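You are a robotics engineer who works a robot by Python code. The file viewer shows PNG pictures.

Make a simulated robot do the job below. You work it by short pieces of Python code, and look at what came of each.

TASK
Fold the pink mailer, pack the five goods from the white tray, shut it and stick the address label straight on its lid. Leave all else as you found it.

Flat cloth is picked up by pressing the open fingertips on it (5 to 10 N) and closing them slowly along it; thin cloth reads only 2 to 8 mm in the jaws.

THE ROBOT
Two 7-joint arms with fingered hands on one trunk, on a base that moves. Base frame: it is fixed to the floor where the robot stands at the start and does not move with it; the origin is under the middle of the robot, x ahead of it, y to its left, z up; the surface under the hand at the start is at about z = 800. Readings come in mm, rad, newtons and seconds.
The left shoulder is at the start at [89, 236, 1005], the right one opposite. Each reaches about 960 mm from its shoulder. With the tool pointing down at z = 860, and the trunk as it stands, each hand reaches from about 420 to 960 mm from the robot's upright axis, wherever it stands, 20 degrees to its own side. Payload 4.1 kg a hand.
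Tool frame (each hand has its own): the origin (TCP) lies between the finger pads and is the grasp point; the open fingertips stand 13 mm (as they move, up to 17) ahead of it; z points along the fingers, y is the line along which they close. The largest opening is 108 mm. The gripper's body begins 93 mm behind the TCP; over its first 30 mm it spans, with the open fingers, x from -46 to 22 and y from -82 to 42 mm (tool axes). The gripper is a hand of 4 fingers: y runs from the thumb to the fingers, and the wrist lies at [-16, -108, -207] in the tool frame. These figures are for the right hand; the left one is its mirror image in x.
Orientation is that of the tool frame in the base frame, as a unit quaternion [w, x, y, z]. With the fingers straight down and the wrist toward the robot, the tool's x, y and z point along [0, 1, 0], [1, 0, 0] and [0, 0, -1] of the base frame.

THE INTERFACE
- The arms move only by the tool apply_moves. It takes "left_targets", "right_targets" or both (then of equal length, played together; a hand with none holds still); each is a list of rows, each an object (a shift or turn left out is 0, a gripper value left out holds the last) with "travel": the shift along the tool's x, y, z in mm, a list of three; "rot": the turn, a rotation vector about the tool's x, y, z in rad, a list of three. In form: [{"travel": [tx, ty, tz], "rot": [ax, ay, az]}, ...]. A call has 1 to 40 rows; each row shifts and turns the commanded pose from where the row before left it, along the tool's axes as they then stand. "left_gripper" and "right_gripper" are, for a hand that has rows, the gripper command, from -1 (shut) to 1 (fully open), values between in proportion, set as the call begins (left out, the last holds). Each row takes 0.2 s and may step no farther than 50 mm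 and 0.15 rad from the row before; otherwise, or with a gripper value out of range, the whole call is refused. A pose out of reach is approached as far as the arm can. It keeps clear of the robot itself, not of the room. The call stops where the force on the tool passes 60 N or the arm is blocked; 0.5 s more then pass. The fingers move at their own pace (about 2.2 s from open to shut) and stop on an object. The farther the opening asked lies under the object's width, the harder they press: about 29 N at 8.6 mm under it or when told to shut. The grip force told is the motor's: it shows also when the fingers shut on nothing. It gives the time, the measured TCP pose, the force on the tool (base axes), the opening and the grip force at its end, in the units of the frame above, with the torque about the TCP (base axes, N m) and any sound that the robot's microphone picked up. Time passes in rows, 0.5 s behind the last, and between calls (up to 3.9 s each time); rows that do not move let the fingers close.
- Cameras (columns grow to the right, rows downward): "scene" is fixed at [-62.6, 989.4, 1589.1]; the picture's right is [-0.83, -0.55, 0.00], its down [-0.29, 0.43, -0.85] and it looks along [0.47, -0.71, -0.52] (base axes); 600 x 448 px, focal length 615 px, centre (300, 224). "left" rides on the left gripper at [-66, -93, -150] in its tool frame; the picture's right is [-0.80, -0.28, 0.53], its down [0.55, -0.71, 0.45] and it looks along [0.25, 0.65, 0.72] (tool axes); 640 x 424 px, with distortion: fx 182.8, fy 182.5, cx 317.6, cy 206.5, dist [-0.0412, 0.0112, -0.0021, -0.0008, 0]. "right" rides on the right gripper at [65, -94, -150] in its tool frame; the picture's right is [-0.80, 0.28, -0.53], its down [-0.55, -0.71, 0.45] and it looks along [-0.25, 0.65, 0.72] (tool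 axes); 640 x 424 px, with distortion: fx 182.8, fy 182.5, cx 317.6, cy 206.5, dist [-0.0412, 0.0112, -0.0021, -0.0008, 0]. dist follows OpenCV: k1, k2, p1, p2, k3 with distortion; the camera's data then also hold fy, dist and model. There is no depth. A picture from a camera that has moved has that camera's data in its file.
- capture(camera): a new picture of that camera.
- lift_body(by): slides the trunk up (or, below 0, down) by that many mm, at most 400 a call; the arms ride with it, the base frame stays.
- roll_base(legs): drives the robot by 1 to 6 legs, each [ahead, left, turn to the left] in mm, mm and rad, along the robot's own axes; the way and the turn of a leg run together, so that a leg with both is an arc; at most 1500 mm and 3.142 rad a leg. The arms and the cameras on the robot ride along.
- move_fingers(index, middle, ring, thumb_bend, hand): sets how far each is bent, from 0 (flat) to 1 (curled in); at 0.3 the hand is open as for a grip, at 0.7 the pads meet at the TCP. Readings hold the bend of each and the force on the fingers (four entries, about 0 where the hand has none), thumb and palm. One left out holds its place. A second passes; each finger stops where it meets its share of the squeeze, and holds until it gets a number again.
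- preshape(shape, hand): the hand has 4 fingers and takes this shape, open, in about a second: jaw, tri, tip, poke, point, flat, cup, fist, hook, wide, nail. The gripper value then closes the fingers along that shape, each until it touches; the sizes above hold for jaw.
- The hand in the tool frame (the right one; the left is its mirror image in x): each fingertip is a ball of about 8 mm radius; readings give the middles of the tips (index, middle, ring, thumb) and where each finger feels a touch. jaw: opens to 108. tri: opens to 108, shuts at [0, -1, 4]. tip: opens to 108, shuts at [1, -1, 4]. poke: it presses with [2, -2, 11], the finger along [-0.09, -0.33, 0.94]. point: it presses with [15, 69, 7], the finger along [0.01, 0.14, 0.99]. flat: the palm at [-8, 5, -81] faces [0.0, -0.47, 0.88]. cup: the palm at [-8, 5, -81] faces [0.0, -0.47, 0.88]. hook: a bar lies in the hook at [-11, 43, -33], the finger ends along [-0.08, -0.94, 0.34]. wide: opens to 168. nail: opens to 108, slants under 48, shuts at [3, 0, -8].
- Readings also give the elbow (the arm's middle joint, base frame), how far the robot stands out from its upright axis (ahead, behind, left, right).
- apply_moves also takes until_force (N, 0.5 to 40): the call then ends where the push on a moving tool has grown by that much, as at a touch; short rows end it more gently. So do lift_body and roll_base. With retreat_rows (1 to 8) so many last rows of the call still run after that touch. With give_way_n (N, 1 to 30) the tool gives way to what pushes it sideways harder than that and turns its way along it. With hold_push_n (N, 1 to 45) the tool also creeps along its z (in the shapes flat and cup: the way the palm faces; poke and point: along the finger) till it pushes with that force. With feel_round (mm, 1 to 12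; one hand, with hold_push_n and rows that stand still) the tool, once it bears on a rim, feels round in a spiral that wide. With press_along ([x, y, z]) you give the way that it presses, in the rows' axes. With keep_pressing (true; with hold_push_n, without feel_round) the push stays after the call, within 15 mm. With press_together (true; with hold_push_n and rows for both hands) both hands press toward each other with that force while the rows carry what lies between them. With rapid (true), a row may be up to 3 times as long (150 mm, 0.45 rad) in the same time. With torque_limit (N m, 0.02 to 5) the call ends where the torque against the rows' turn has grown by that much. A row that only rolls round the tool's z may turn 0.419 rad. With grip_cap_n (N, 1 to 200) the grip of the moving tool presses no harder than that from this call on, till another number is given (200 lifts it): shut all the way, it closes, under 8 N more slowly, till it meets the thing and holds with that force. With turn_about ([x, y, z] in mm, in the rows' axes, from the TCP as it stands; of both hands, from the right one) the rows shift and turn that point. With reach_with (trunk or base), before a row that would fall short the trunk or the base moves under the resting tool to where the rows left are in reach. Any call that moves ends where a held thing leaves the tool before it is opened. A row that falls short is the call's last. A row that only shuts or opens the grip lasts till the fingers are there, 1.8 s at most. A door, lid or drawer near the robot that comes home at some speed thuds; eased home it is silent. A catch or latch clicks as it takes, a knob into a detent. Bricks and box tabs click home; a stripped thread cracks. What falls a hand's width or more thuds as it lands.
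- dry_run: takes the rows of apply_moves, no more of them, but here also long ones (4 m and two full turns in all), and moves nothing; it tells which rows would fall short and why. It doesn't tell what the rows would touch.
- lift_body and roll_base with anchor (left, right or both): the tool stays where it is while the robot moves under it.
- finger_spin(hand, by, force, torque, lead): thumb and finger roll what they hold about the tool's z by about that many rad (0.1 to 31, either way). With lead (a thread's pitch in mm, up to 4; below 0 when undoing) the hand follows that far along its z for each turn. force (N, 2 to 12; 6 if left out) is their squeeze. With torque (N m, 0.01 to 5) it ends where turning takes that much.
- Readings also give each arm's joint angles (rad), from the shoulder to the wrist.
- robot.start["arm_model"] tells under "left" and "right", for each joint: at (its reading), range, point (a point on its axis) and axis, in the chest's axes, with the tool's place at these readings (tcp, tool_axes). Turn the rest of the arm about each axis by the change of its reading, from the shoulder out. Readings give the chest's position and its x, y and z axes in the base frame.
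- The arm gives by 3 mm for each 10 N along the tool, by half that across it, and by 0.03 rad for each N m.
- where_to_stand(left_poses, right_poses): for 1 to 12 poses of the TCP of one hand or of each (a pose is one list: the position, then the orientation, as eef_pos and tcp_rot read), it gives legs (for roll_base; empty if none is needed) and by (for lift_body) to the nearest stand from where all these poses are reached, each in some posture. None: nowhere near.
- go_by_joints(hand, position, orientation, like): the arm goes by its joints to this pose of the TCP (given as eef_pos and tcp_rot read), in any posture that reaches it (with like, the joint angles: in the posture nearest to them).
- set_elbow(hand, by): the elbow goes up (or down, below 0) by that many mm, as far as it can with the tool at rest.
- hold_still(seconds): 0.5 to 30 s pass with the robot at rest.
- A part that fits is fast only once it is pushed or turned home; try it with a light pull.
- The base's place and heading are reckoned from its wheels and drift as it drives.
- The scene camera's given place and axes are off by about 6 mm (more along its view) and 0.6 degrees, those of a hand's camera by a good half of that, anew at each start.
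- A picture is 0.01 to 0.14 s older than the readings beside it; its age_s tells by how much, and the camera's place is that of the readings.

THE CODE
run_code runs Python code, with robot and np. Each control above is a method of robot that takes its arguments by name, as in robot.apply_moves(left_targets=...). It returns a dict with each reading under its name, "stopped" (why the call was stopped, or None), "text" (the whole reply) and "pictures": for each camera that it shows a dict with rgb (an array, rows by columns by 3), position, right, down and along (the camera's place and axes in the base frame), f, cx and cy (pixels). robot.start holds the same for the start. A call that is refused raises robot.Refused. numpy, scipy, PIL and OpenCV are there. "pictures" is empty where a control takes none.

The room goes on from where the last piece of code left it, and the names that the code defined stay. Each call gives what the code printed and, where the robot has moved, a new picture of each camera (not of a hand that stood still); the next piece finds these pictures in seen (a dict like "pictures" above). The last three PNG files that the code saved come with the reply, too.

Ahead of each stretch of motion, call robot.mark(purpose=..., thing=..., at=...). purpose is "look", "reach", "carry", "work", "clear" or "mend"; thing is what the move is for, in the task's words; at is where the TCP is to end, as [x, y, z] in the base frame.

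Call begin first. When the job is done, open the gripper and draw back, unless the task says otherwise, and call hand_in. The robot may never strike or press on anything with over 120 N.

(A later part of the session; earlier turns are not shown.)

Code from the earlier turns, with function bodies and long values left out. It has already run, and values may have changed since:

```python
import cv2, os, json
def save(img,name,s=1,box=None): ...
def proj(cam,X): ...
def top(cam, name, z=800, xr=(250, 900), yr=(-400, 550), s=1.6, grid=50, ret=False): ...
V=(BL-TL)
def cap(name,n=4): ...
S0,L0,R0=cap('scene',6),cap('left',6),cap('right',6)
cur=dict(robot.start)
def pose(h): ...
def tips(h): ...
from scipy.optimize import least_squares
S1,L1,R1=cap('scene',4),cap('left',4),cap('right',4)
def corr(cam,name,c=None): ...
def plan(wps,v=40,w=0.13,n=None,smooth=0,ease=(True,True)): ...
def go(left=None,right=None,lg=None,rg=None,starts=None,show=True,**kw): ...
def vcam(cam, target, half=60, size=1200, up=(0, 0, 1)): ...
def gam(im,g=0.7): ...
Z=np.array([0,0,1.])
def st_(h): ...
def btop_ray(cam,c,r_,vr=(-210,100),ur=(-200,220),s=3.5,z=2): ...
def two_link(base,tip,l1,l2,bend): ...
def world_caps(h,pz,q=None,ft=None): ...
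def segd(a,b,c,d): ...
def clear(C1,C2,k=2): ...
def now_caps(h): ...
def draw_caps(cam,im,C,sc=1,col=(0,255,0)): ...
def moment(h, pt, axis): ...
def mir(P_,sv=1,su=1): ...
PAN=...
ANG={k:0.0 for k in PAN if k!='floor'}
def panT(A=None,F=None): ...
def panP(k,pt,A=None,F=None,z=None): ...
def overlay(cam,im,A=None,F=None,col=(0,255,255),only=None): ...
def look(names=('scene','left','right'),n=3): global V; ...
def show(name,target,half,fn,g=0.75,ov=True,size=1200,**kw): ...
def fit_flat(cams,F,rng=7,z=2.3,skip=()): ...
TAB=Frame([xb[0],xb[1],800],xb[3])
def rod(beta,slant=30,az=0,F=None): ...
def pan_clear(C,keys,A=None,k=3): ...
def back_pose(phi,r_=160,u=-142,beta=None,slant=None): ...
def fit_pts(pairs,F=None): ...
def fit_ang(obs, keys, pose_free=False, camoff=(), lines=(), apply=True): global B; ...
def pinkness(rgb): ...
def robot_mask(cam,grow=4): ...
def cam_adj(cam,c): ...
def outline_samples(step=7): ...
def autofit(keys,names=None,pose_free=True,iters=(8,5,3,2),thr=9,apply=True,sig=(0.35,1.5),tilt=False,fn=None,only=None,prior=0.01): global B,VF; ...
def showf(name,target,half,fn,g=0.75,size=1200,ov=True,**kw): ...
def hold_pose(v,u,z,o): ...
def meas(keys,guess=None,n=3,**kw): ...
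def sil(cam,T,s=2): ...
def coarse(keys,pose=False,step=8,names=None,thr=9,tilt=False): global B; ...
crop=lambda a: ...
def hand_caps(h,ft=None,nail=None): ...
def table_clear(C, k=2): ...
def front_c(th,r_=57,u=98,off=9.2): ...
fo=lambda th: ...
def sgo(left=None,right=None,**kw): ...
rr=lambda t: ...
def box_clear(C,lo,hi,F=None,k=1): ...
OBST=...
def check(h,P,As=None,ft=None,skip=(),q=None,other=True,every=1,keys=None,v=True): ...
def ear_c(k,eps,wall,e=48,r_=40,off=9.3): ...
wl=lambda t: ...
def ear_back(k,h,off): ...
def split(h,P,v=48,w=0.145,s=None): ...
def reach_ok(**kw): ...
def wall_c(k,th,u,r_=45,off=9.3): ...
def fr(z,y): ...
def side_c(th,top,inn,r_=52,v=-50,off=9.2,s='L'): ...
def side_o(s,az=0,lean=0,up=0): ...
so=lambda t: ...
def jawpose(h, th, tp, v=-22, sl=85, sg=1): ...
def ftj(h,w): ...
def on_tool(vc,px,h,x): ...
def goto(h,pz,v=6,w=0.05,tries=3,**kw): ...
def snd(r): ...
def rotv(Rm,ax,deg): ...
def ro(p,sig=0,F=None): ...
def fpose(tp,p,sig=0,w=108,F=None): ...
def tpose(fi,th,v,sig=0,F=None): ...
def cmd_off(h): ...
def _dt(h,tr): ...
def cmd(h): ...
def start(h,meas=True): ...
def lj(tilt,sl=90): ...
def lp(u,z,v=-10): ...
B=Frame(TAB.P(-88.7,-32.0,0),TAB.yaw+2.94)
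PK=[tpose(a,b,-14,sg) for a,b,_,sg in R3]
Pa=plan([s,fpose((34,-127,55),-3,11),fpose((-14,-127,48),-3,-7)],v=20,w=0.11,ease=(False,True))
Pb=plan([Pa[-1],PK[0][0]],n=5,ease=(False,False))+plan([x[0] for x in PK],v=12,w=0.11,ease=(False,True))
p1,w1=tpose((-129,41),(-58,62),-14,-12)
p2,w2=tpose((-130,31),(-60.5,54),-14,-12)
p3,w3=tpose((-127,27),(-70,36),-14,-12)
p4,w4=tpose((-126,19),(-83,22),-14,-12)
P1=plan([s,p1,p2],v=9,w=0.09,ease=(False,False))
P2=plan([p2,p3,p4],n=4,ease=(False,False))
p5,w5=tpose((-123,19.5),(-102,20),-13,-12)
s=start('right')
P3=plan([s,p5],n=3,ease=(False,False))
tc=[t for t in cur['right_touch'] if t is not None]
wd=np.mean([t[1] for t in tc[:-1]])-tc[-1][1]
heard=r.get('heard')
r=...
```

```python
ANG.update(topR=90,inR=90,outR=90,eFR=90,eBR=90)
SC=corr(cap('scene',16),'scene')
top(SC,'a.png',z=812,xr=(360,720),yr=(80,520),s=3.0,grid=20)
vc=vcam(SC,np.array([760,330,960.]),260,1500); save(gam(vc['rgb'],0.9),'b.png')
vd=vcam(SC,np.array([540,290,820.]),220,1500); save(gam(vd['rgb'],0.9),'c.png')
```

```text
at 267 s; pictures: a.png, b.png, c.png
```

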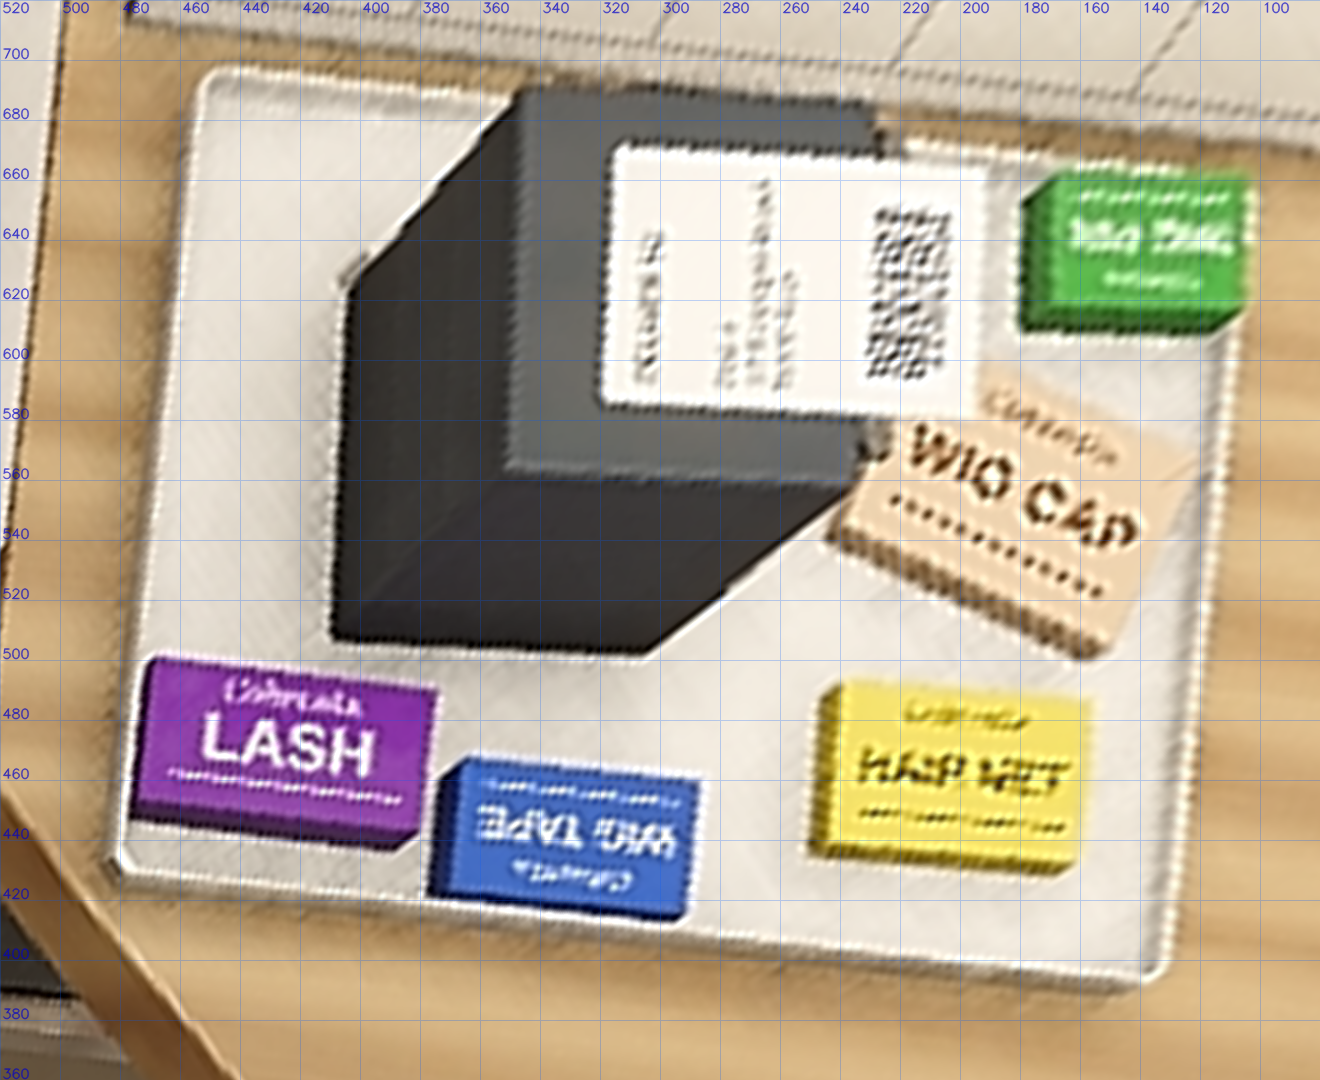

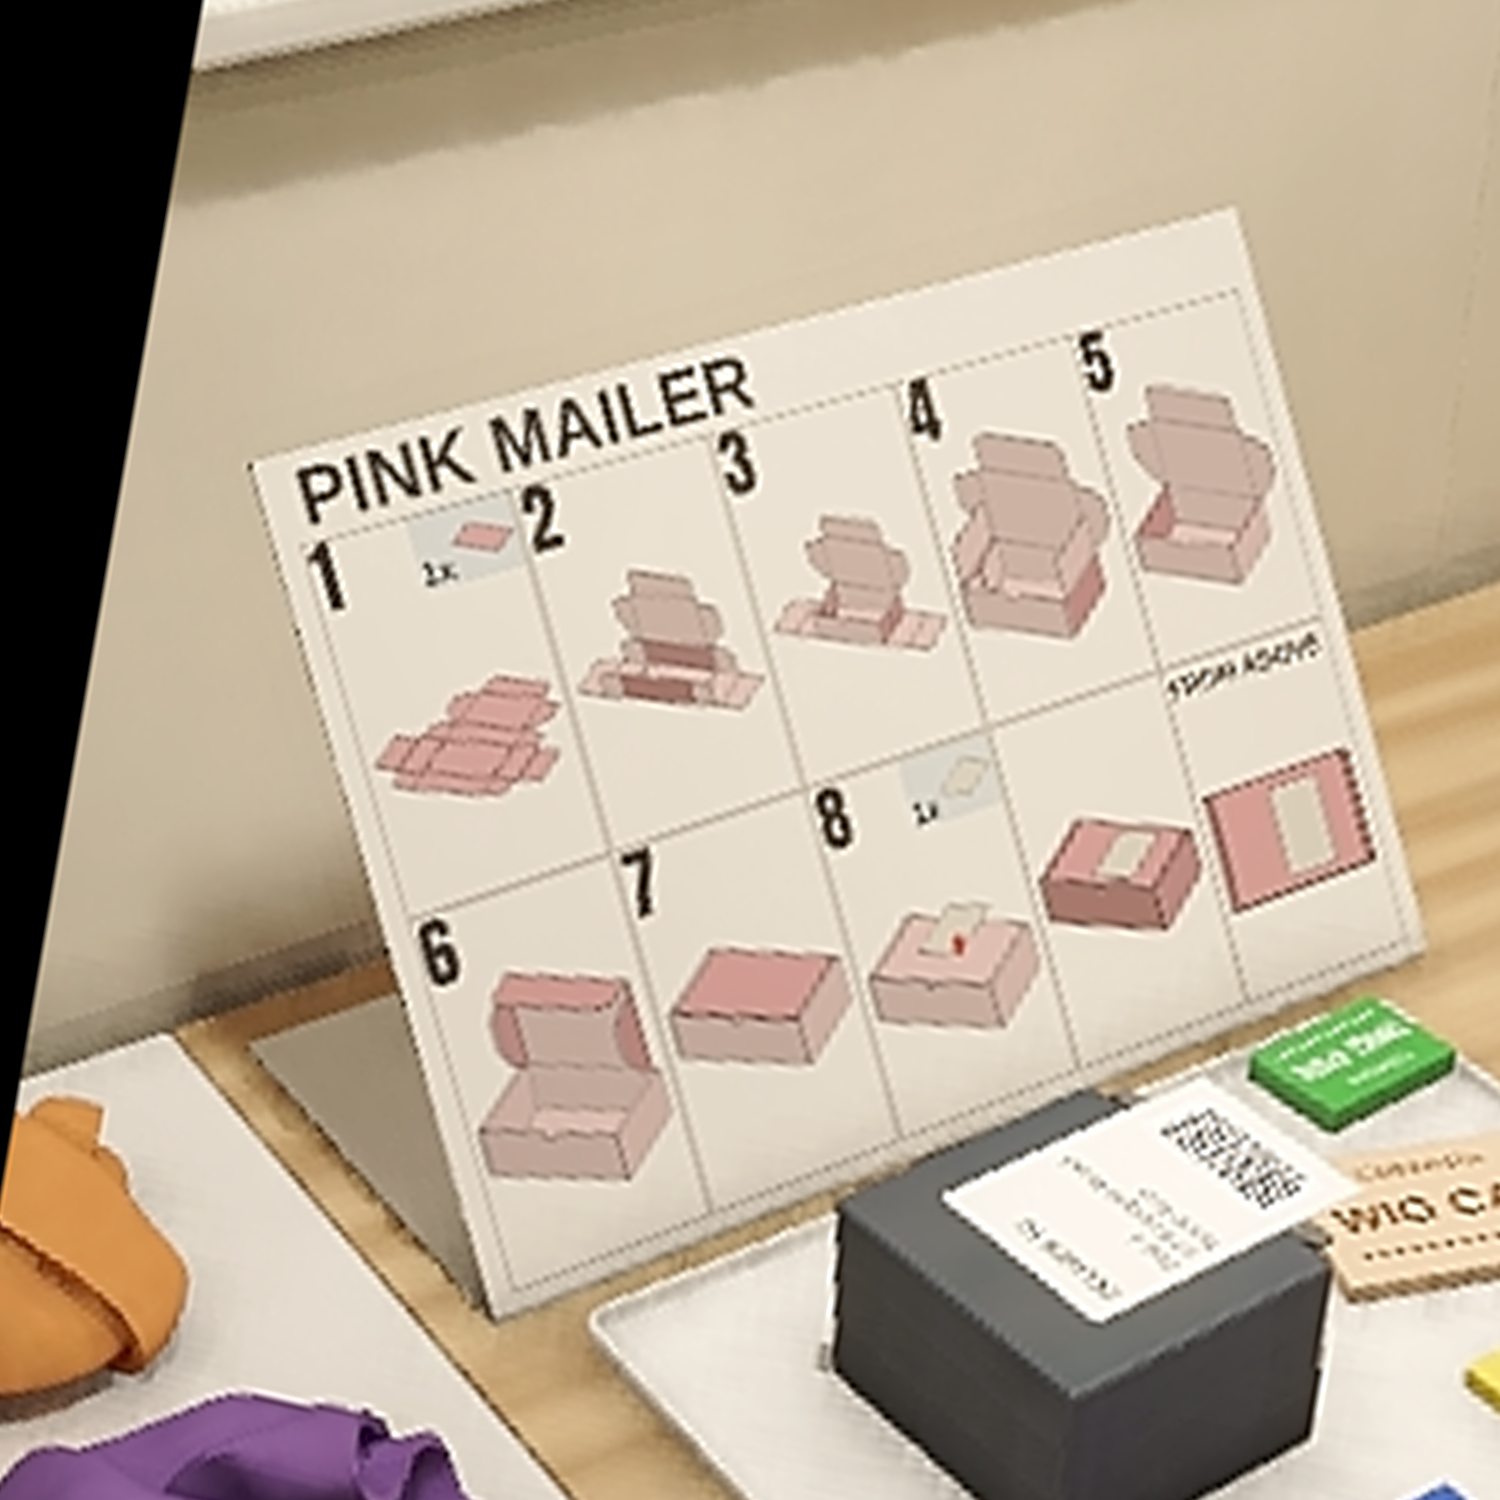

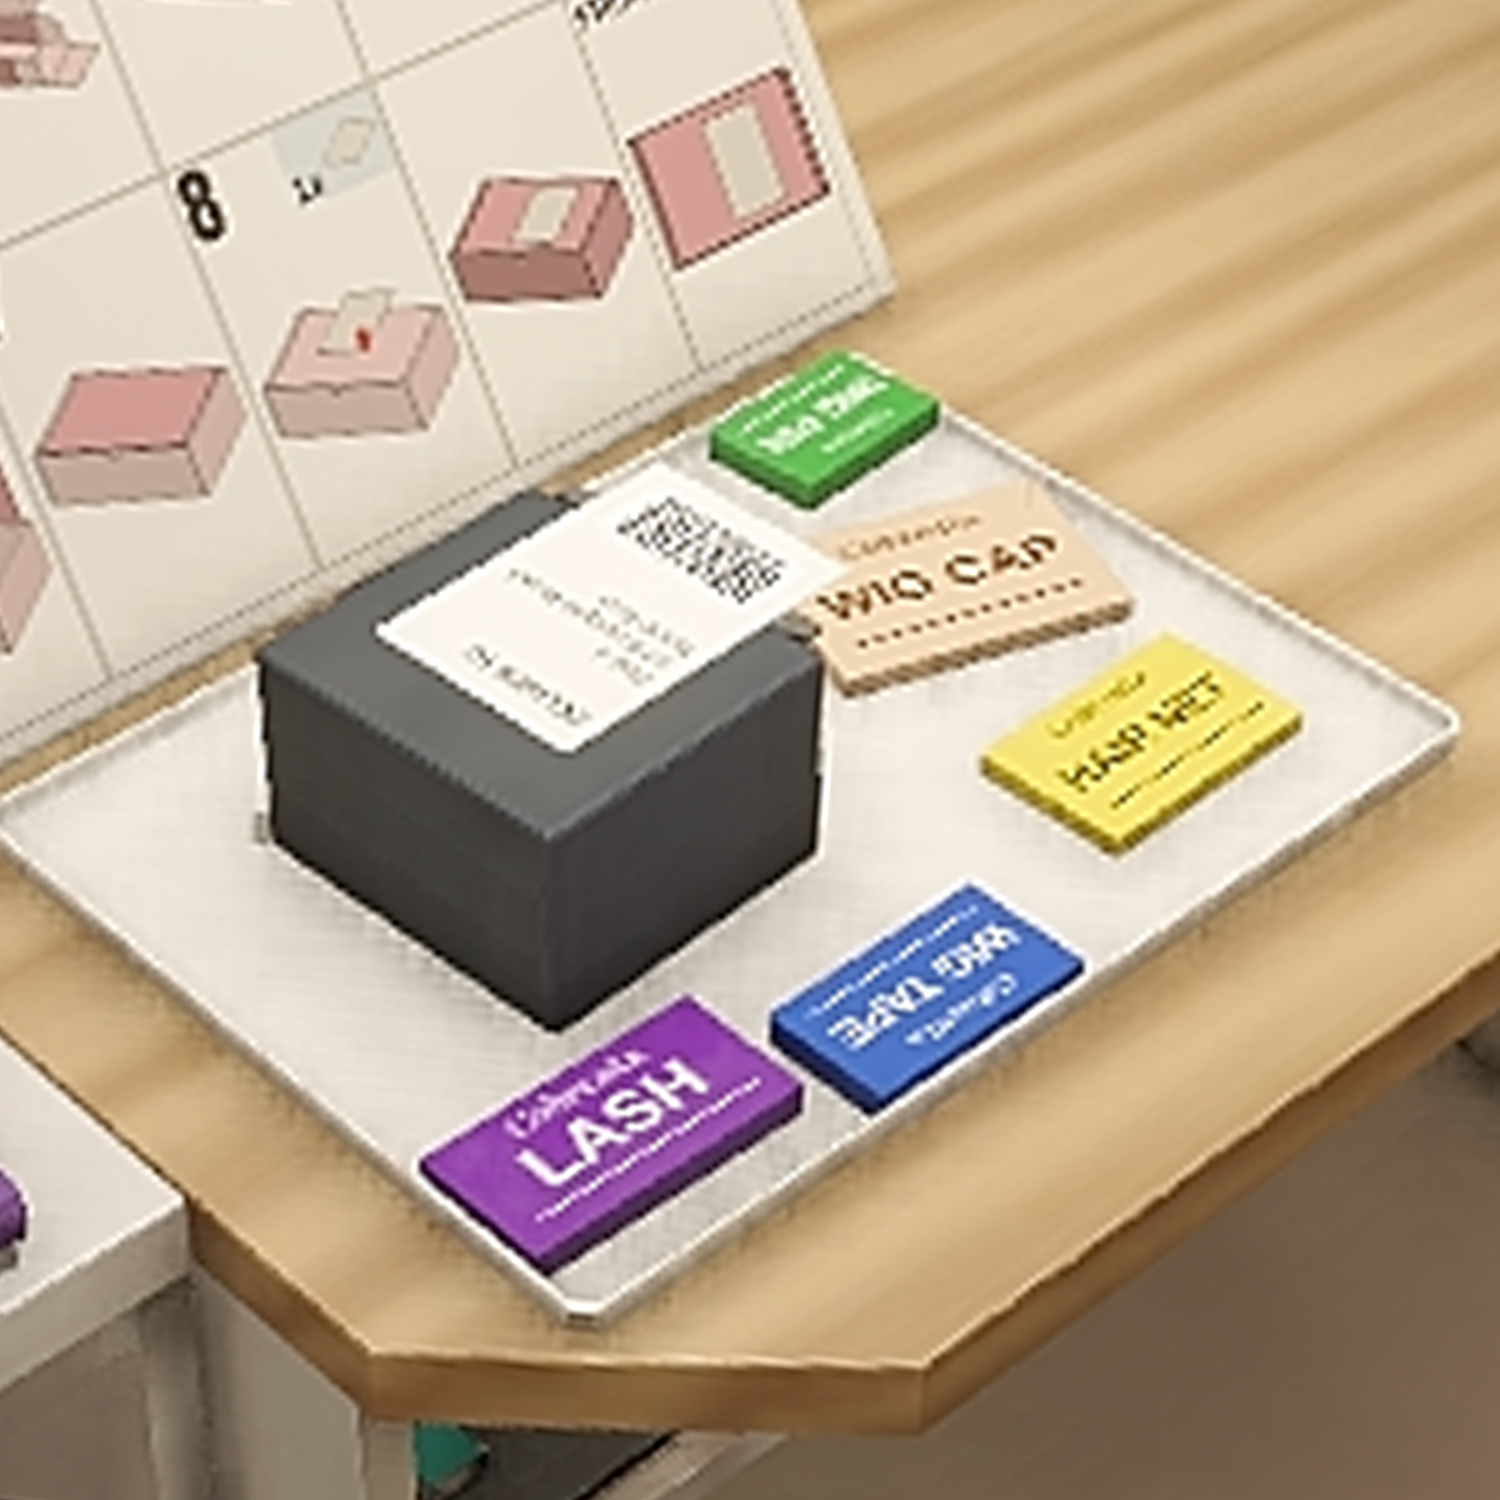

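```python
def gcorn(g,sx,sy,top_=1):
    x,y,yw,L,W,H,z0=g; c,s=np.cos(np.radians(yw)),np.sin(np.radians(yw))
    return np.array([x+sx*W/2*c-sy*L/2*s,y+sx*W/2*s+sy*L/2*c,z0+H*top_])
# sx: +far, sy: +left
GO={'lash':[(vd,(420,1165),1,1,1),(vd,(690,997),1,-1,1),(vd,(803,1088),-1,-1,1),(vd,(543,1250),-1,1,1),(vd,(545,1277),-1,1,0),(vd,(802,1112),-1,-1,0)],
'tape':[(vd,(770,1015),1,1,1),(vd,(968,885),1,-1,1),(vd,(1085,965),-1,-1,1),(vd,(872,1098),-1,1,1),(vd,(773,1040),1,1,0)],
'net':[(vd,(982,762),1,1,1),(vd,(1167,632),1,-1,1),(vd,(1303,715),-1,-1,1),(vd,(1117,838),-1,1,1),(vd,(982,777),1,1,0),(vd,(1117,855),-1,1,0),(vd,(1302,730),-1,-1,0)],
'cap':[(vd,(843,680),-1,1,1),(vd,(1133,600),-1,-1,1),(vd,(1040,478),1,-1,1),(vd,(845,697),-1,1,0),(vd,(1132,617),-1,-1,0)],
'pin':[(vd,(712,425),1,1,1),(vd,(838,348),1,-1,1),(vd,(940,403),-1,-1,1),(vd,(807,483),-1,1,1),(vd,(712,452),1,1,0),(vd,(807,510),-1,1,0),(vd,(940,425),-1,-1,0)],
'disp':[(vd,(258,657),1,1,1),(vd,(550,835),-1,1,1),(vd,(823,655),-1,-1,1),(vd,(535,490),1,-1,1),(vd,(270,840),1,1,0),(vd,(555,1032),-1,1,0),(vd,(817,845),-1,-1,0)]}
G0={'lash':(468,435),'tape':(438,335),'net':(461,201),'cap':(557,180),'pin':(640,140),'disp':(565,360)}
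GD={}
def gfit(k,z0=803):
    def res(x): return np.concatenate([(proj(vc_,gcorn(list(x)+[z0],sx,sy,t))-px)*np.linalg.norm(vc_['position']-[x[0],x[1],z0])/vc_['f'] for vc_,px,sx,sy,t in GO[k]])
    s=least_squares(res,[*G0[k],-6,80,50,12]); GD[k]=np.r_[s.x,z0]; return s
for k in GO:
    s=gfit(k); print(k,np.round(GD[k],1),'TAB',np.round(TAB.inv([GD[k][0],GD[k][1],803]),1),'rms',round(float(np.sqrt(np.mean(s.fun**2))),2))
def ray_z(vc_,px,z):
    d=vc_['along']+vc_['right']*(px[0]-vc_['cx'])/vc_['f']+vc_['down']*(px[1]-vc_['cy'])/vc_['f']; return vc_['position']+d*(z-vc_['position'][2])/d[2]
zt=GD['disp'][5]+803+0.5
for px in((377,632),(567,752),(855,565),(660,463)): print('label',np.round(ray_z(vd,px,zt),1))
for px in((0,820),(585,1318),(1463,720),(850,352),(700,428)): print('rim',np.round(ray_z(vd,px,812),1),np.round(TAB.inv(ray_z(vd,px,812)),1))
for px in((893,295),(0,760)): print('card',np.round(ray_z(vd,px,800),1),np.round(TAB.inv(ray_z(vd,px,800)),1))
print({k:v for k,v in OBST.items()})
for nm,cam in(('L0',L0),('L1',L1),('R0',R0),('R1',R1)): print(nm,np.round(cam['position']))
```

```text
lash [471.4 423.9  -6.8  92.4  47.    8.9 803. ] TAB [-79.  594.6   3. ] rms 0.92
tape [441.2 329.8  -7.1  78.5  43.3   9.6 803. ] TAB [-99.4 497.9   3. ] rms 0.83
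net [463.9 198.2  -4.3  84.1  53.1   6.4 803. ] TAB [-63.1 369.3   3. ] rms 0.64
cap [557.7 176.9 -26.1  99.1  68.7   7.1 803. ] TAB [ 32.3 357.8   3. ] rms 0.52
pin [639.6 137.1  -3.2  62.7  44.5  10.2 803. ] TAB [117.9 326.7   3. ] rms 0.55
disp [570.4 345.3  -2.4 108.3 116.1  70.1 803. ] TAB [ 27.5 526.7   3. ] rms 0.74
label [611.7 368.3 873.6]
label [535.  372.1 873.6]
label [529.5 255.8 873.6]
label [605.6 255.1 873.6]
rim [690.3 449.2 812. ] [136.1 642.4  12. ]
rim [430.3 481.1 812. ] [-125.9  647.2   12. ]
rim [394.2 132.7 812. ] [-125.7  297.    12. ]
rim [657.6 102.6 812. ] [139.4 294.2  12. ]
rim [666.6 168.6 812. ] [141.5 360.8  12. ]
card [679.9  52.1 800. ] [166.8 246.4   0. ]
card [723.  422.5 800. ] [171.3 619.2   0. ]
{'beige': ((45, -900, -300), (450, -275, 60)), 'wtray': ((-130, 287, 0), (155, 720, 32)), 'card': ((160, 250, 0), (400, 760, 270)), 'disp': ((-30, 480, 0), (110, 620, 90))}
L0 [ 470.  306. 1216.]
L1 [ 362.  176. 1216.]
R0 [ 458.  -42. 1210.]
R1 [ 352. -171. 1209.]
at 267 s; pictures: none, as the robot has not moved
```

```python
def draw_goods(vc_,im,keys=None,col=(255,0,0)):
    for k in keys or GD:
        g=GD[k]
        for t in(1,0):
            Pp=np.array([proj(vc_,gcorn(g,sx,sy,t)) for sx,sy in((1,1),(1,-1),(-1,-1),(-1,1))])
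            cv2.polylines(im,[np.round(Pp*16).astype(np.int32)],True,col if t else (0,200,255),1,cv2.LINE_AA,4)
    return im
def gview(cam,target,half,fn,g=0.9,ov=True,size=1300,up=(0,0,1)):
    vc_=vcam(cam,np.array(target,float),half,size,up); im=gam(vc_['rgb'],g).copy()
    if ov: draw_goods(vc_,im)
    save(im,fn); return vc_
v0=gview(corr(L0,'left'),(540,290,808),220,'a.png',up=(1,0,0))
v1=gview(corr(L1,'left'),(540,290,808),220,'b.png',up=(1,0,0))
v2=gview(corr(R0,'right'),(540,290,808),220,'c.png')
```

```text
at 267 s; pictures: a.png, b.png, c.png
```

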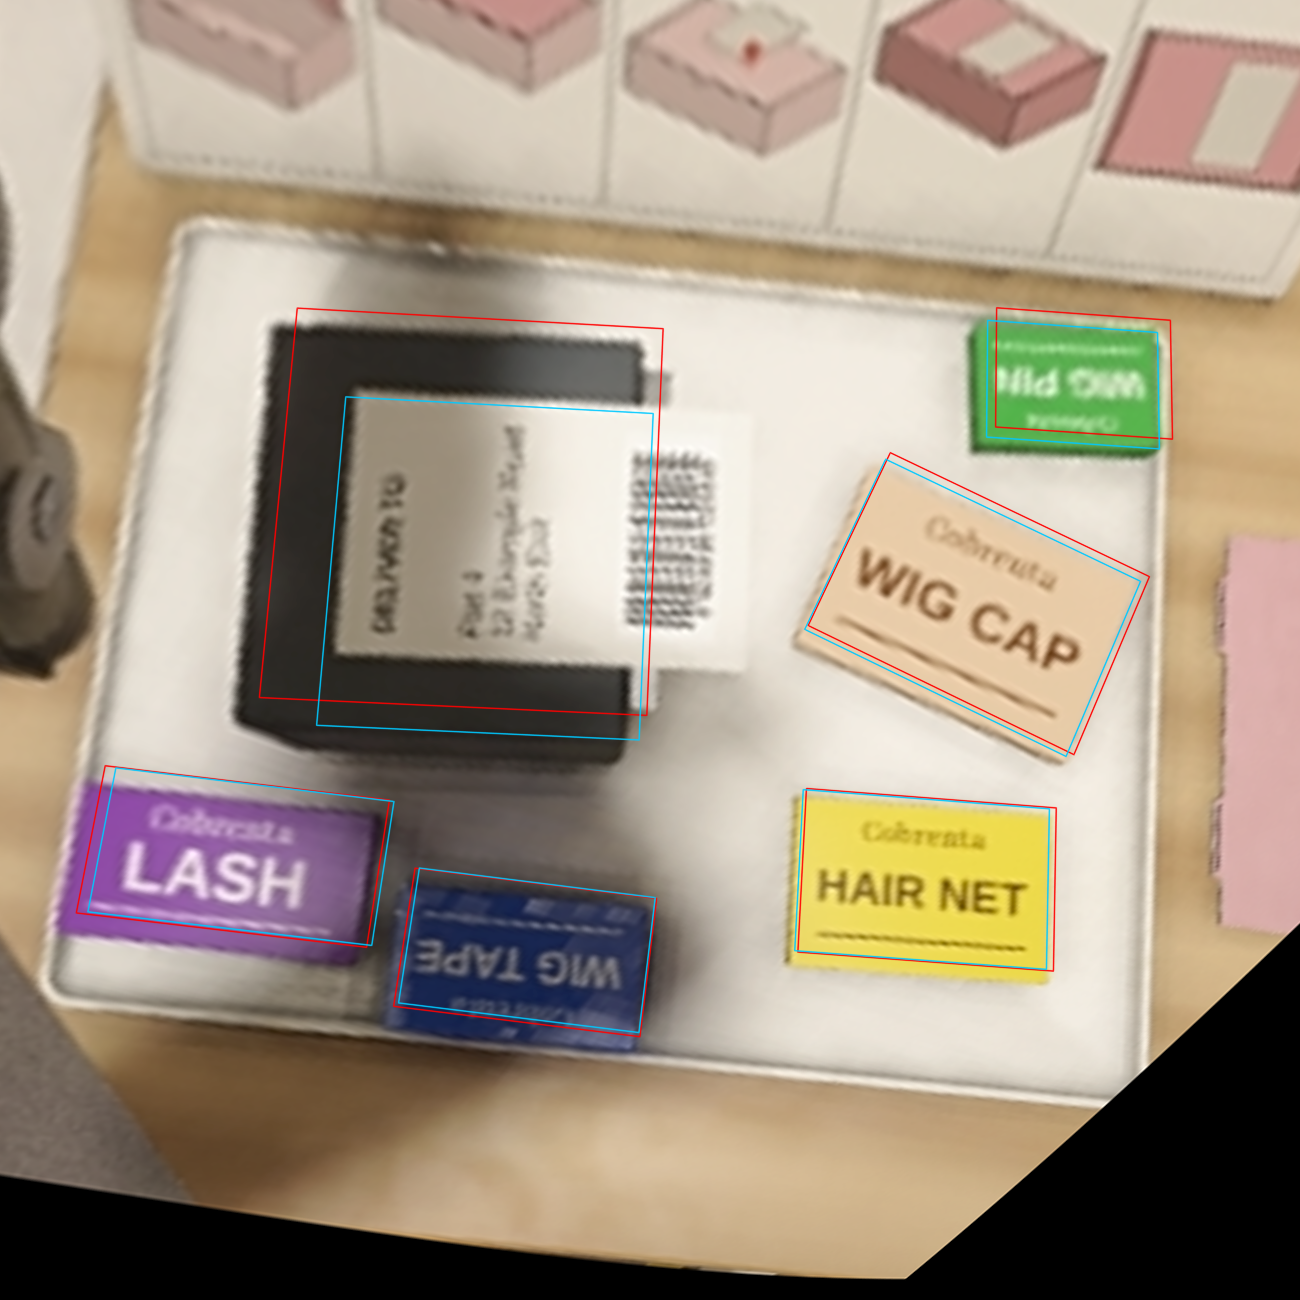

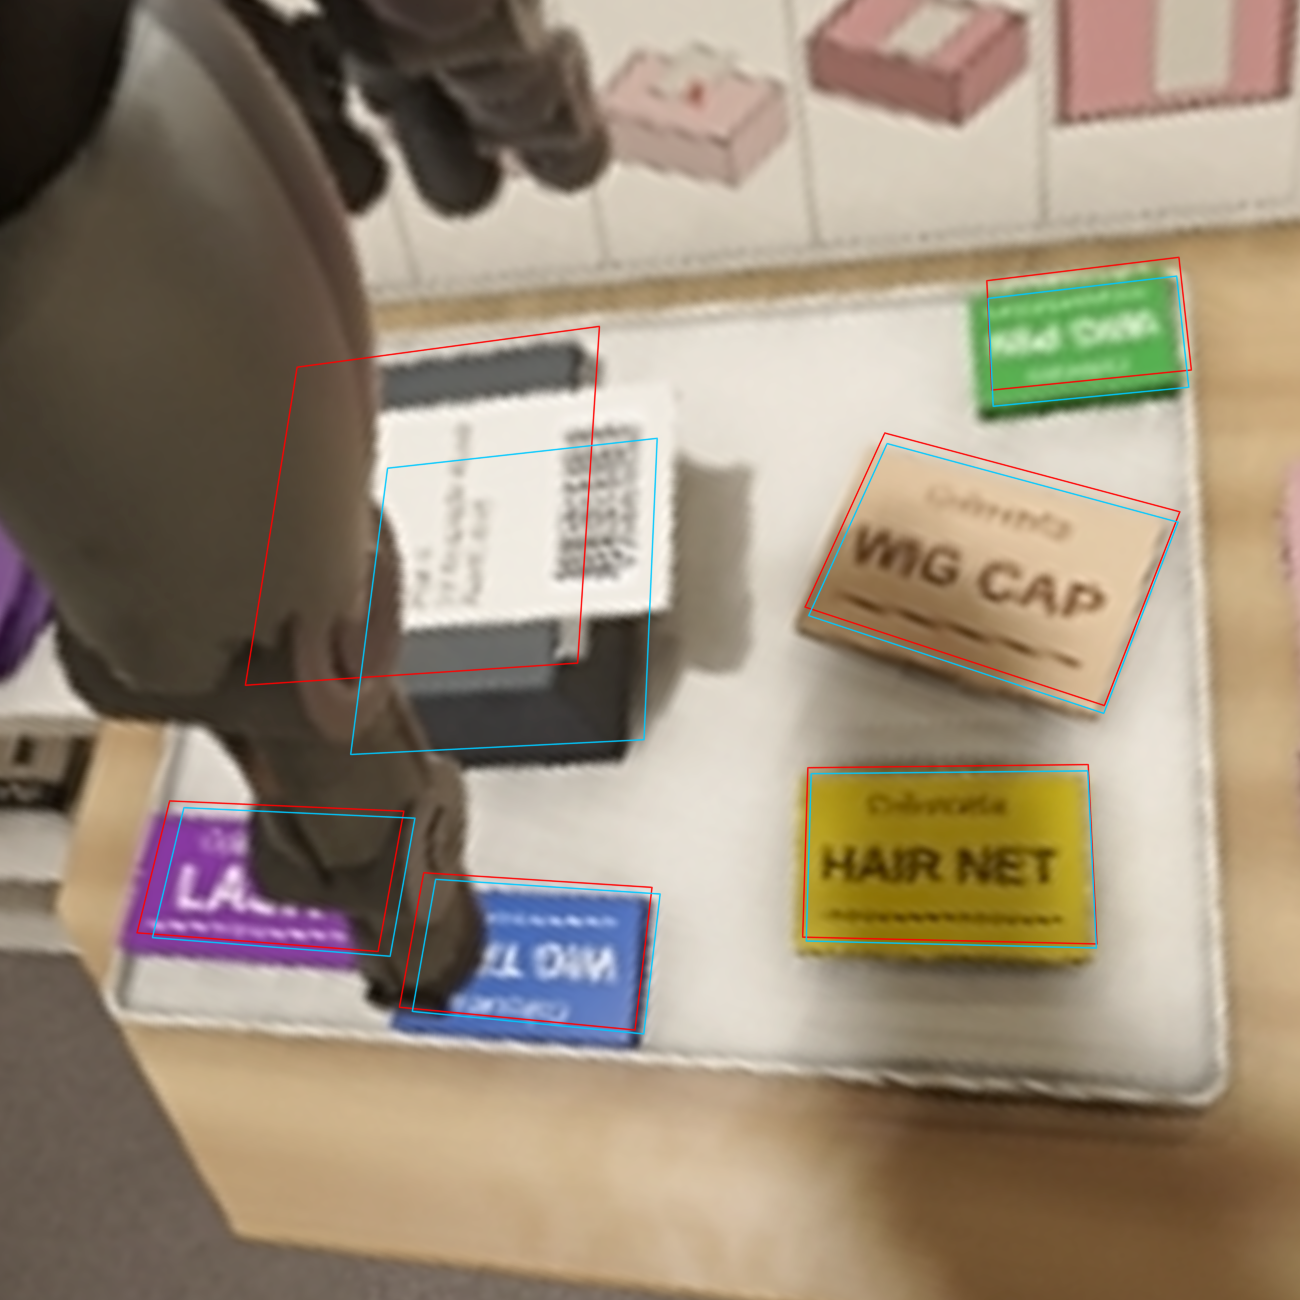

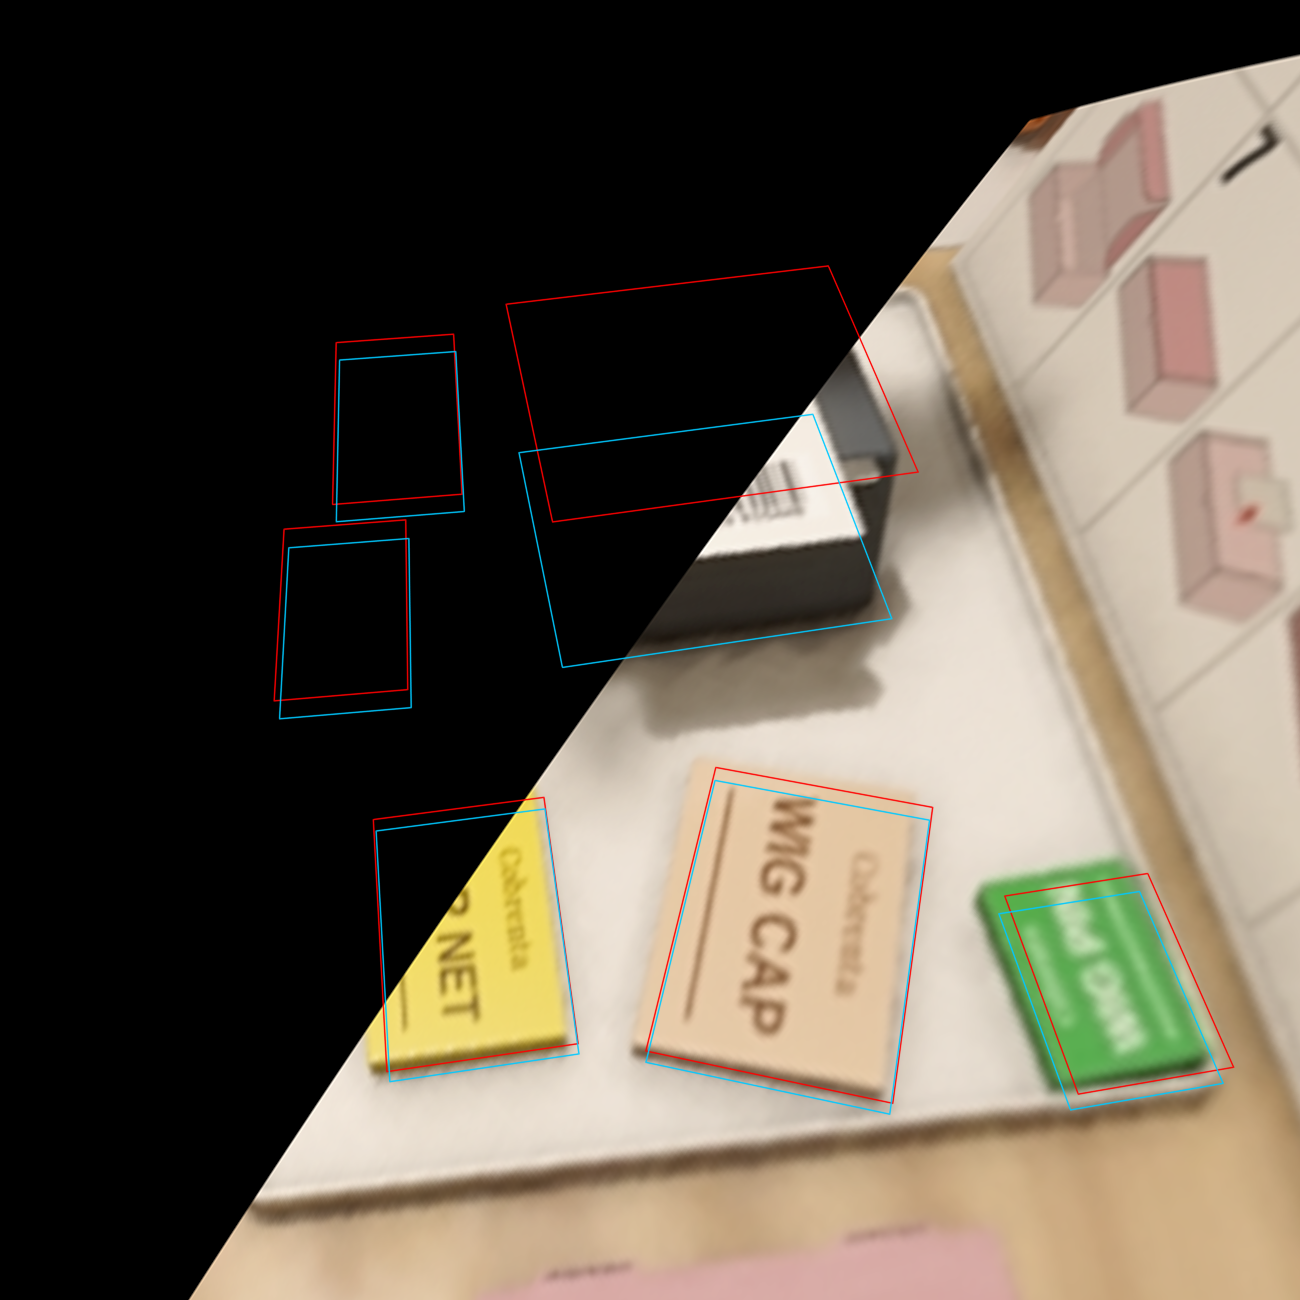

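```python
def add(k,vc_,L):
    for px,sx,sy,t in L: GO[k].append((vc_,px,sx,sy,t))
add('lash',v0,[((85,780),1,1,1),((378,815),1,-1,1),((355,962),-1,-1,1),((58,932),-1,1,1)])
add('tape',v0,[((408,883),1,1,1),((655,907),1,-1,1),((638,1050),-1,-1,1),((385,1027),-1,1,1)])
add('net',v0,[((800,795),1,1,1),((1057,812),1,-1,1),((1050,983),-1,-1,1),((790,965),-1,1,1)])
add('cap',v0,[((878,460),1,1,1),((1140,585),1,-1,1),((1065,757),-1,-1,1),((797,635),-1,1,1)])
add('pin',v0,[((983,320),1,1,1),((1160,325),1,-1,1),((972,452),-1,1,0)])
add('disp',v0,[((275,325),1,1,1),((643,343),1,-1,1),((235,718),-1,1,1),((622,762),-1,-1,0),((300,752),-1,1,0)])
add('cap',v2,[((635,1047),-1,-1,1),((880,1090),1,-1,1),((912,795),1,1,1),((700,758),-1,1,1)])
add('net',v2,[((370,1062),-1,-1,1),((566,1037),1,-1,1)])
add('pin',v2,[((978,885),-1,1,1),((1120,858),1,1,1),((1205,1055),1,-1,1),((1055,1078),-1,-1,1)])
add('net',v1,[((800,772),1,1,1),((1088,770),1,-1,1),((1095,955),-1,-1,1),((797,953),-1,1,1)])
add('cap',v1,[((872,440),1,1,1),((1168,520),1,-1,1),((1098,712),-1,-1,1),((798,622),-1,1,1)])
add('pin',v1,[((968,297),1,1,1),((1177,270),1,-1,1),((1187,383),-1,-1,1),((978,403),-1,1,1)])
add('tape',v1,[((648,897),1,-1,1),((637,1043),-1,-1,1)])
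add('lash',v1,[((155,815),1,1,1),((122,950),-1,1,1)])
def gfit2(k):
    def res(x): return np.concatenate([(proj(vc_,gcorn(x,sx,sy,t))-px)*np.linalg.norm(vc_['position']-[x[0],x[1],803])/vc_['f'] for vc_,px,sx,sy,t in GO[k]])
    s=least_squares(res,GD[k],loss='soft_l1'); GD[k]=s.x; return s
for k in GO:
    s=gfit2(k); print(k,np.round(GD[k],1),'top',round(GD[k][5]+GD[k][6],1),'TAB',np.round(TAB.inv([GD[k][0],GD[k][1],803]),1),'rms',round(float(np.sqrt(np.mean(s.fun**2))),2))
def tri2(*obs):
    def res(X): return np.concatenate([(proj(v_,X)-px)*np.linalg.norm(v_['position']-X)/v_['f'] for v_,px in obs])
    s=least_squares(res,[550,300,820.]); return s.x,np.abs(s.fun).max()
for n,o in(('rimNL',[(vd,(585,1315)),(v0,(50,995)),(v1,(120,1012))]),('rimFL',[(vd,(0,820)),(v0,(183,225))]),('rimNR',[(vd,(1460,720)),(v1,(1222,1090))]),
           ('labFL',[(vd,(377,632)),(v0,(357,390))]),('labNL',[(vd,(567,752)),(v0,(335,655))]),('labNR',[(vd,(855,565)),(v0,(745,672)),(v1,(668,608))]),('labFR',[(vd,(660,463)),(v0,(755,413)),(v2,(862,537))])):
    X,e=tri2(*o); print(n,np.round(X,1),np.round(TAB.inv(X),1),round(e,1))
```

```text
lash [466.9 427.2  -6.3  92.5  46.4   7.8 808.4] top 816.1 TAB [-83.9 597.4   3. ] rms 1.19
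tape [437.6 331.1  -6.6  79.9  44.2   8.8 806.6] top 815.4 TAB [-103.1  498.8    3. ] rms 1.37
net [461.3 200.3  -4.5  85.   54.1   6.2 805.6] top 811.8 TAB [-66.  371.1   3. ] rms 0.99
cap [554.6 180.3 -25.3  99.2  67.4   5.7 806.1] top 811.7 TAB [ 28.9 360.9   3. ] rms 0.89
pin [633.8 142.   -2.5  64.2  44.    8.  808.1] top 816.1 TAB [111.7 331.    3. ] rms 1.46
disp [563.7 350.8  -2.3 106.8 115.   69.3 810. ] top 879.3 TAB [ 20.3 531.4   3. ] rms 1.29
rimNL [428.8 478.7 809.8] [-127.1  644.7    9.8] 2.8
rimFL [686.6 452.3 816.5] [132.1 645.1  16.5] 0.4
rimNR [394.6 131.5 810.8] [-125.2  295.8   10.8] 1.1
labFL [601.9 376.5 883.1] [ 55.6 561.   83.1] 0.6
labNL [526.  379.8 882.8] [-20.2 556.4  82.8] 1.1
labNR [521.1 265.4 881.9] [-13.2 442.1  81.9] 1.2
labFR [598.5 261.7 878.9] [ 64.2 446.4  78.9] 1.3
at 267 s; pictures: none, as the robot has not moved
```

```python
look()
print(PAN); print(ANG); print(OBST); print(B.o,B.yaw,TAB.o,TAB.yaw); print(GD)
print({k:v for k,v in cur.items() if k not in('text','pictures')})
save(cv2.resize(gam(V['scene']['rgb'],0.9),None,fx=2.2,fy=2.2,interpolation=cv2.INTER_CUBIC),'a.png')
save(cv2.resize(gam(V['left']['rgb'],0.9),None,fx=2,fy=2,interpolation=cv2.INTER_CUBIC),'b.png')
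save(cv2.resize(gam(V['right']['rgb'],0.9),None,fx=2,fy=2,interpolation=cv2.INTER_CUBIC),'c.png')
```

```text
'tuck': ('lid', (292, 0), (0, -1, 0), [(292, -101), (340, -101), (353, -94), (358.5, -78), (358.5, 78), (353, 94), (340, 101), (292, 101)]), 'eFL': ('front', (0, 113.5), (1, 0, 0), [(-77, 113.5), (-77, 182.5), (-131, 182.5), (-142.5, 160), (-145, 113.5)]), 'eBL': ('back', (0, 113.5), (1, 0, 0), [(77, 113.5), (77, 182.5), (131, 182.5), (142.5, 160), (145, 113.5)]), 'dustL': ('lid', (0, 106.5), (1, 0, 0), [(149.5, 106.5), (152, 120), (160, 134), (175, 149), (195, 163), (215, 170), (264, 170), (286, 106.5)]), 'outL': ('floor', (0, 116), (1, 0, 0), [(-75, 116), (-75, 189.5), (75, 189.5), (75, 116)]), 'topL': ('outL', (0, 189.5), (1, 0, 0), [(-71.5, 189.5), (-71.5, 196.5), (71.5, 196.5), (71.5, 189.5)]), 'inL': ('topL', (0, 196.5), (1, 0, 0), [(-71.5, 196.5), (-68.5, 267), (68.5, 267), (71.5, 196.5)]), 'eFR': ('front', (0, -113.5), (-1, 0, 0), [(-77, -113.5), (-77, -182.5), (-131, -182.5), (-142.5, -160), (-145, -113.5)]), 'eBR': ('back', (0, -113.5), (-1, 0, 0), [(77, -113.5), (77, -182.5), (131, -182.5), (142.5, -160), (145, -113.5)]), 'dustR': ('lid', (0, -106.5), (-1, 0, 0), [(149.5, -106.5), (152, -120), (160, -134), (175, -149), (195, -163), (215, -170), (264, -170), (286, -106.5)]), 'outR': ('floor', (0, -116), (-1, 0, 0), [(-75, -116), (-75, -189.5), (75, -189.5), (75, -116)]), 'topR': ('outR', (0, -189.5), (-1, 0, 0), [(-71.5, -189.5), (-71.5, -196.5), (71.5, -196.5), (71.5, -189.5)]), 'inR': ('topR', (0, -196.5), (-1, 0, 0), [(-71.5, -196.5), (-68.5, -267), (68.5, -267), (71.5, -196.5)])}
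{'front': 84.50603047360242, 'back': 84.68948269518192, 'lid': 10.211107649154624, 'tuck': -0.7009123141395927, 'eFL': 90.0, 'eBL': 90.0, 'dustL': 2.07174599783994, 'outL': 90.0, 'topL': 90.0, 'inL': 90.0, 'eFR': 90, 'eBR': 90, 'dustR': 9.246265833913176, 'outR': 90, 'topR': 90, 'inR': 90}
{'beige': ((45, -900, -300), (450, -275, 60)), 'wtray': ((-130, 287, 0), (155, 720, 32)), 'card': ((160, 250, 0), (400, 760, 270)), 'disp': ((-30, 480, 0), (110, 620, 90))}
[ 402.88181583 -205.19517533  800.        ] -0.4727198395487783 [ 488.53853401 -175.68097405  800.        ] -5.9355342438292364
{'lash': array([466.8686852 , 427.1665564 ,  -6.30075972,  92.52865529,
        46.43678915,   7.75318644, 808.35557167]), 'tape': array([437.5966475 , 331.07586151,  -6.57858897,  79.85874608,
        44.20294612,   8.76524095, 806.62358953]), 'net': array([461.25649225, 200.27079823,  -4.46834768,  85.03569337,
        54.13066203,   6.22610834, 805.60185856]), 'cap': array([554.59424779, 180.32326315, -25.25896673,  99.24334341,
        67.43052004,   5.6548746 , 806.06023533]), 'pin': array([633.8388337 , 142.03562691,  -2.4972259 ,  64.17141768,
        43.98378946,   7.99006652, 808.10338523]), 'disp': array([563.69001416, 350.75875792,  -2.30888158, 106.8464846 ,
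       114.96233389,  69.30645131, 809.95599715])}
{'stopped': None, 'time': 266.8, 'left_eef_pos': [396.4, -91.3, 817.7], 'left_tcp_rot': [-0.021, 0.999, -0.023, 0.029], 'left_contact_force': [2.8, 0.3, 21.8], 'left_torque': [-1.3, -0.14, 0.17], 'left_gripper_width': 100.2, 'left_gripper_force': 0.1, 'left_shape': 'jaw', 'left_bend': [0.33, 0.33, 0.33, 0.32], 'left_finger forces': [0.1, 21.8, 0.1, 0.0, 0.0, 0.0], 'left_fingertips': [[-8.8, 58.1, 4.3], [10.3, 58.0, 3.5], [28.7, 58.6, -0.2], [7.1, -58.4, 3.0]], 'left_joint angles': [1.337, 0.742, -1.054, 1.7, 1.714, -1.152, -0.449], 'left_elbow': [201.4, 282.1, 994.9], 'right_eef_pos': [395.8, -315.8, 824.2], 'right_tcp_rot': [0.065, 0.992, 0.001, 0.105], 'right_contact_force': [-4.5, 0.9, 24.1], 'right_torque': [-0.01, 0.12, -0.02], 'right_gripper_width': 8.6, 'right_gripper_force': 28.6, 'right_shape': 'jaw', 'right_bend': [0.69, 0.69, 0.69, 0.65], 'right_finger forces': [18.0, 10.3, 3.4, 0.1, 31.9, 0.0], 'right_fingertips': [[7.1, 10.0, 4.3], [-9.9, 10.6, 3.0], [-27.3, 10.2, -0.6], [0.0, -9.7, -0.8]], 'right_joint angles': [1.756, 0.757, -1.703, 1.501, -1.812, 1.847, -0.51], 'right_elbow': [187.0, -455.0, 1129.4], 'trunk travel left (down, up)': [-507.0, 433.0], 'robot x, y, heading': [-247.8, -99.7, -0.019], 'stands out': [700.0, 289.0, 460.0, 429.0], 'chest position': [-248.5, -97.9, 1001.3], 'chest axes': [[0.9999, -0.0172, 0.0002], [0.0172, 0.9999, -0.001], [-0.0002, 0.001, 1.0]], 'arm_model': {'left': {'at': [1.0924, 1.35944, -0.25482, 2.08654, 1.44775, -1.82701, 0.87336], 'range': [[-1.15192, 2.96706], [-0.40143, 2.56563], [-2.56563, 2.56563], [0.03491, 2.51327], [-2.86234, 2.86234], [-2.00713, 2.00713], [-3.00197, 3.00197]], 'point': [[66.2, 164.8, 0.7], [85.4, 234.9, 12.1], [135.3, 338.2, 17.2], [271.8, 568.6,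 51.1], [329.6, 509.6, 124.1], [445.8, 385.0, 284.1], [479.2, 385.0, 240.4]], 'axis': [[0.0011, -0.9551, -0.2964], [0.457, -0.2631, 0.8497], [-0.4342, -0.8997, -0.045], [0.636, -0.2708, -0.7226], [-0.3408, 0.7415, -0.5779], [-0.609, -0.6424, -0.4652], [-0.6065, -0.0009, 0.7951]], 'slides': [False, False, False, False, False, False, False], 'tcp': [555.3, 369.0, 77.8], 'tool_axes': [[-0.0008, 1.0, 0.0005], [1.0, 0.0008, 0.0058], [0.0058, 0.0005, -1.0]]}, 'right': {'at': [1.72124, 1.00287, -0.86499, 1.80607, -1.74638, 1.79088, -2.01586], 'range': [[-1.15192, 2.96706], [-0.40143, 2.56563], [-2.56563, 2.56563], [0.03491, 2.51327], [-2.86234, 2.86234], [-2.00713, 2.00713], [-3.00197, 3.00197]], 'point': [[66.2, -166.5, 0.4], [87.6, -232.8, 24.3], [174.1, -299.8, 59.1], [388.2, -432.2, 156.4], [435.4, -351.5, 214.8], [433.7, -125.7, 275.4], [467.1, -125.7, 231.7]], 'axis': [[-0.0011, -0.9556, 0.2947], [0.1535, -0.2913, -0.9442], [0.7532, -0.584, 0.3026], [-0.5317, -0.2697, 0.8029], [0.201, 0.8807, 0.429], [-0.7172, 0.4306, -0.5479], [0.6072, 0.0006, -0.7945]], 'slides': [False, False, False, False, False, False, False], 'tcp': [543.4, -109.4, 69.2], 'tool_axes': [[-0.0002, 1.0, 0.0005], [1.0, 0.0002, 0.0068], [0.0068, 0.0005, -1.0]]}}, "left joints allow a turn about the tool's z of": [2.618, -3.142], "right joints allow a turn about the tool's z of": [3.84, -2.094], 'stopped in row 4 (left hand)': "the force on the tool changed by as much as was asked; the commanded pose now lies on the row's line, as far along as the tool got", 'left_still pressing with': 22, 'stopped in row 12 (right hand)': "the force on the tool changed by as much as was asked; the commanded pose now lies on the row's line, as far along as the tool got", 'stopped in row 11 (right hand)': "the force on the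 tool changed by as much as was asked; the commanded pose now lies on the row's line, as far along as the tool got", 'stopped in row 6 (right hand)': "the force on the tool changed by as much as was asked; the commanded pose now lies on the row's line, as far along as the tool got", 'stopped in row 2 (right hand)': 'the held thing left the tool; the commanded pose is now the measured one', 'stopped in row 2 (left hand)': 'the held thing left the tool; the commanded pose is now the measured one', 'stopped in row 8 (left hand)': 'the held thing left the tool; the commanded pose is now the measured one', 'right hand out of reach, approached as far as the arm can': 'row 9 (row 9: joint 4 at its end (1 is at the shoulder); short by 25.0 mm and 0.087 rad)', 'right_still pressing with': 18, 'stopped in row 6 (left hand)': "the force on the tool changed by as much as was asked; the commanded pose now lies on the row's line, as far along as the tool got", 'stopped in row 11 (left hand)': 'the held thing left the tool; the commanded pose is now the measured one', 'taken': '', 'stopped in row 7 (left hand)': "the force on the tool changed by as much as was asked; the commanded pose now lies on the row's line, as far along as the tool got", 'heard': 'click, click', 'stopped in row 5 (right hand)': 'the held thing left the tool; the commanded pose is now the measured one', 'left_mean force': [2.7, -0.66, 22.07], 'left_touch': [None, [5.1, 59.3, 11.8], None, None], 'right_mean force': [-4.82, 0.13, 23.36], 'right_touch': [[6.1, 5.7, 3.4], [-8.8, 4.9, 3.2], [-27.3, 4.7, -1.4], [1.3, -3.9, 0.6]]}
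at 267 s; pictures: a.png, b.png, c.png
```

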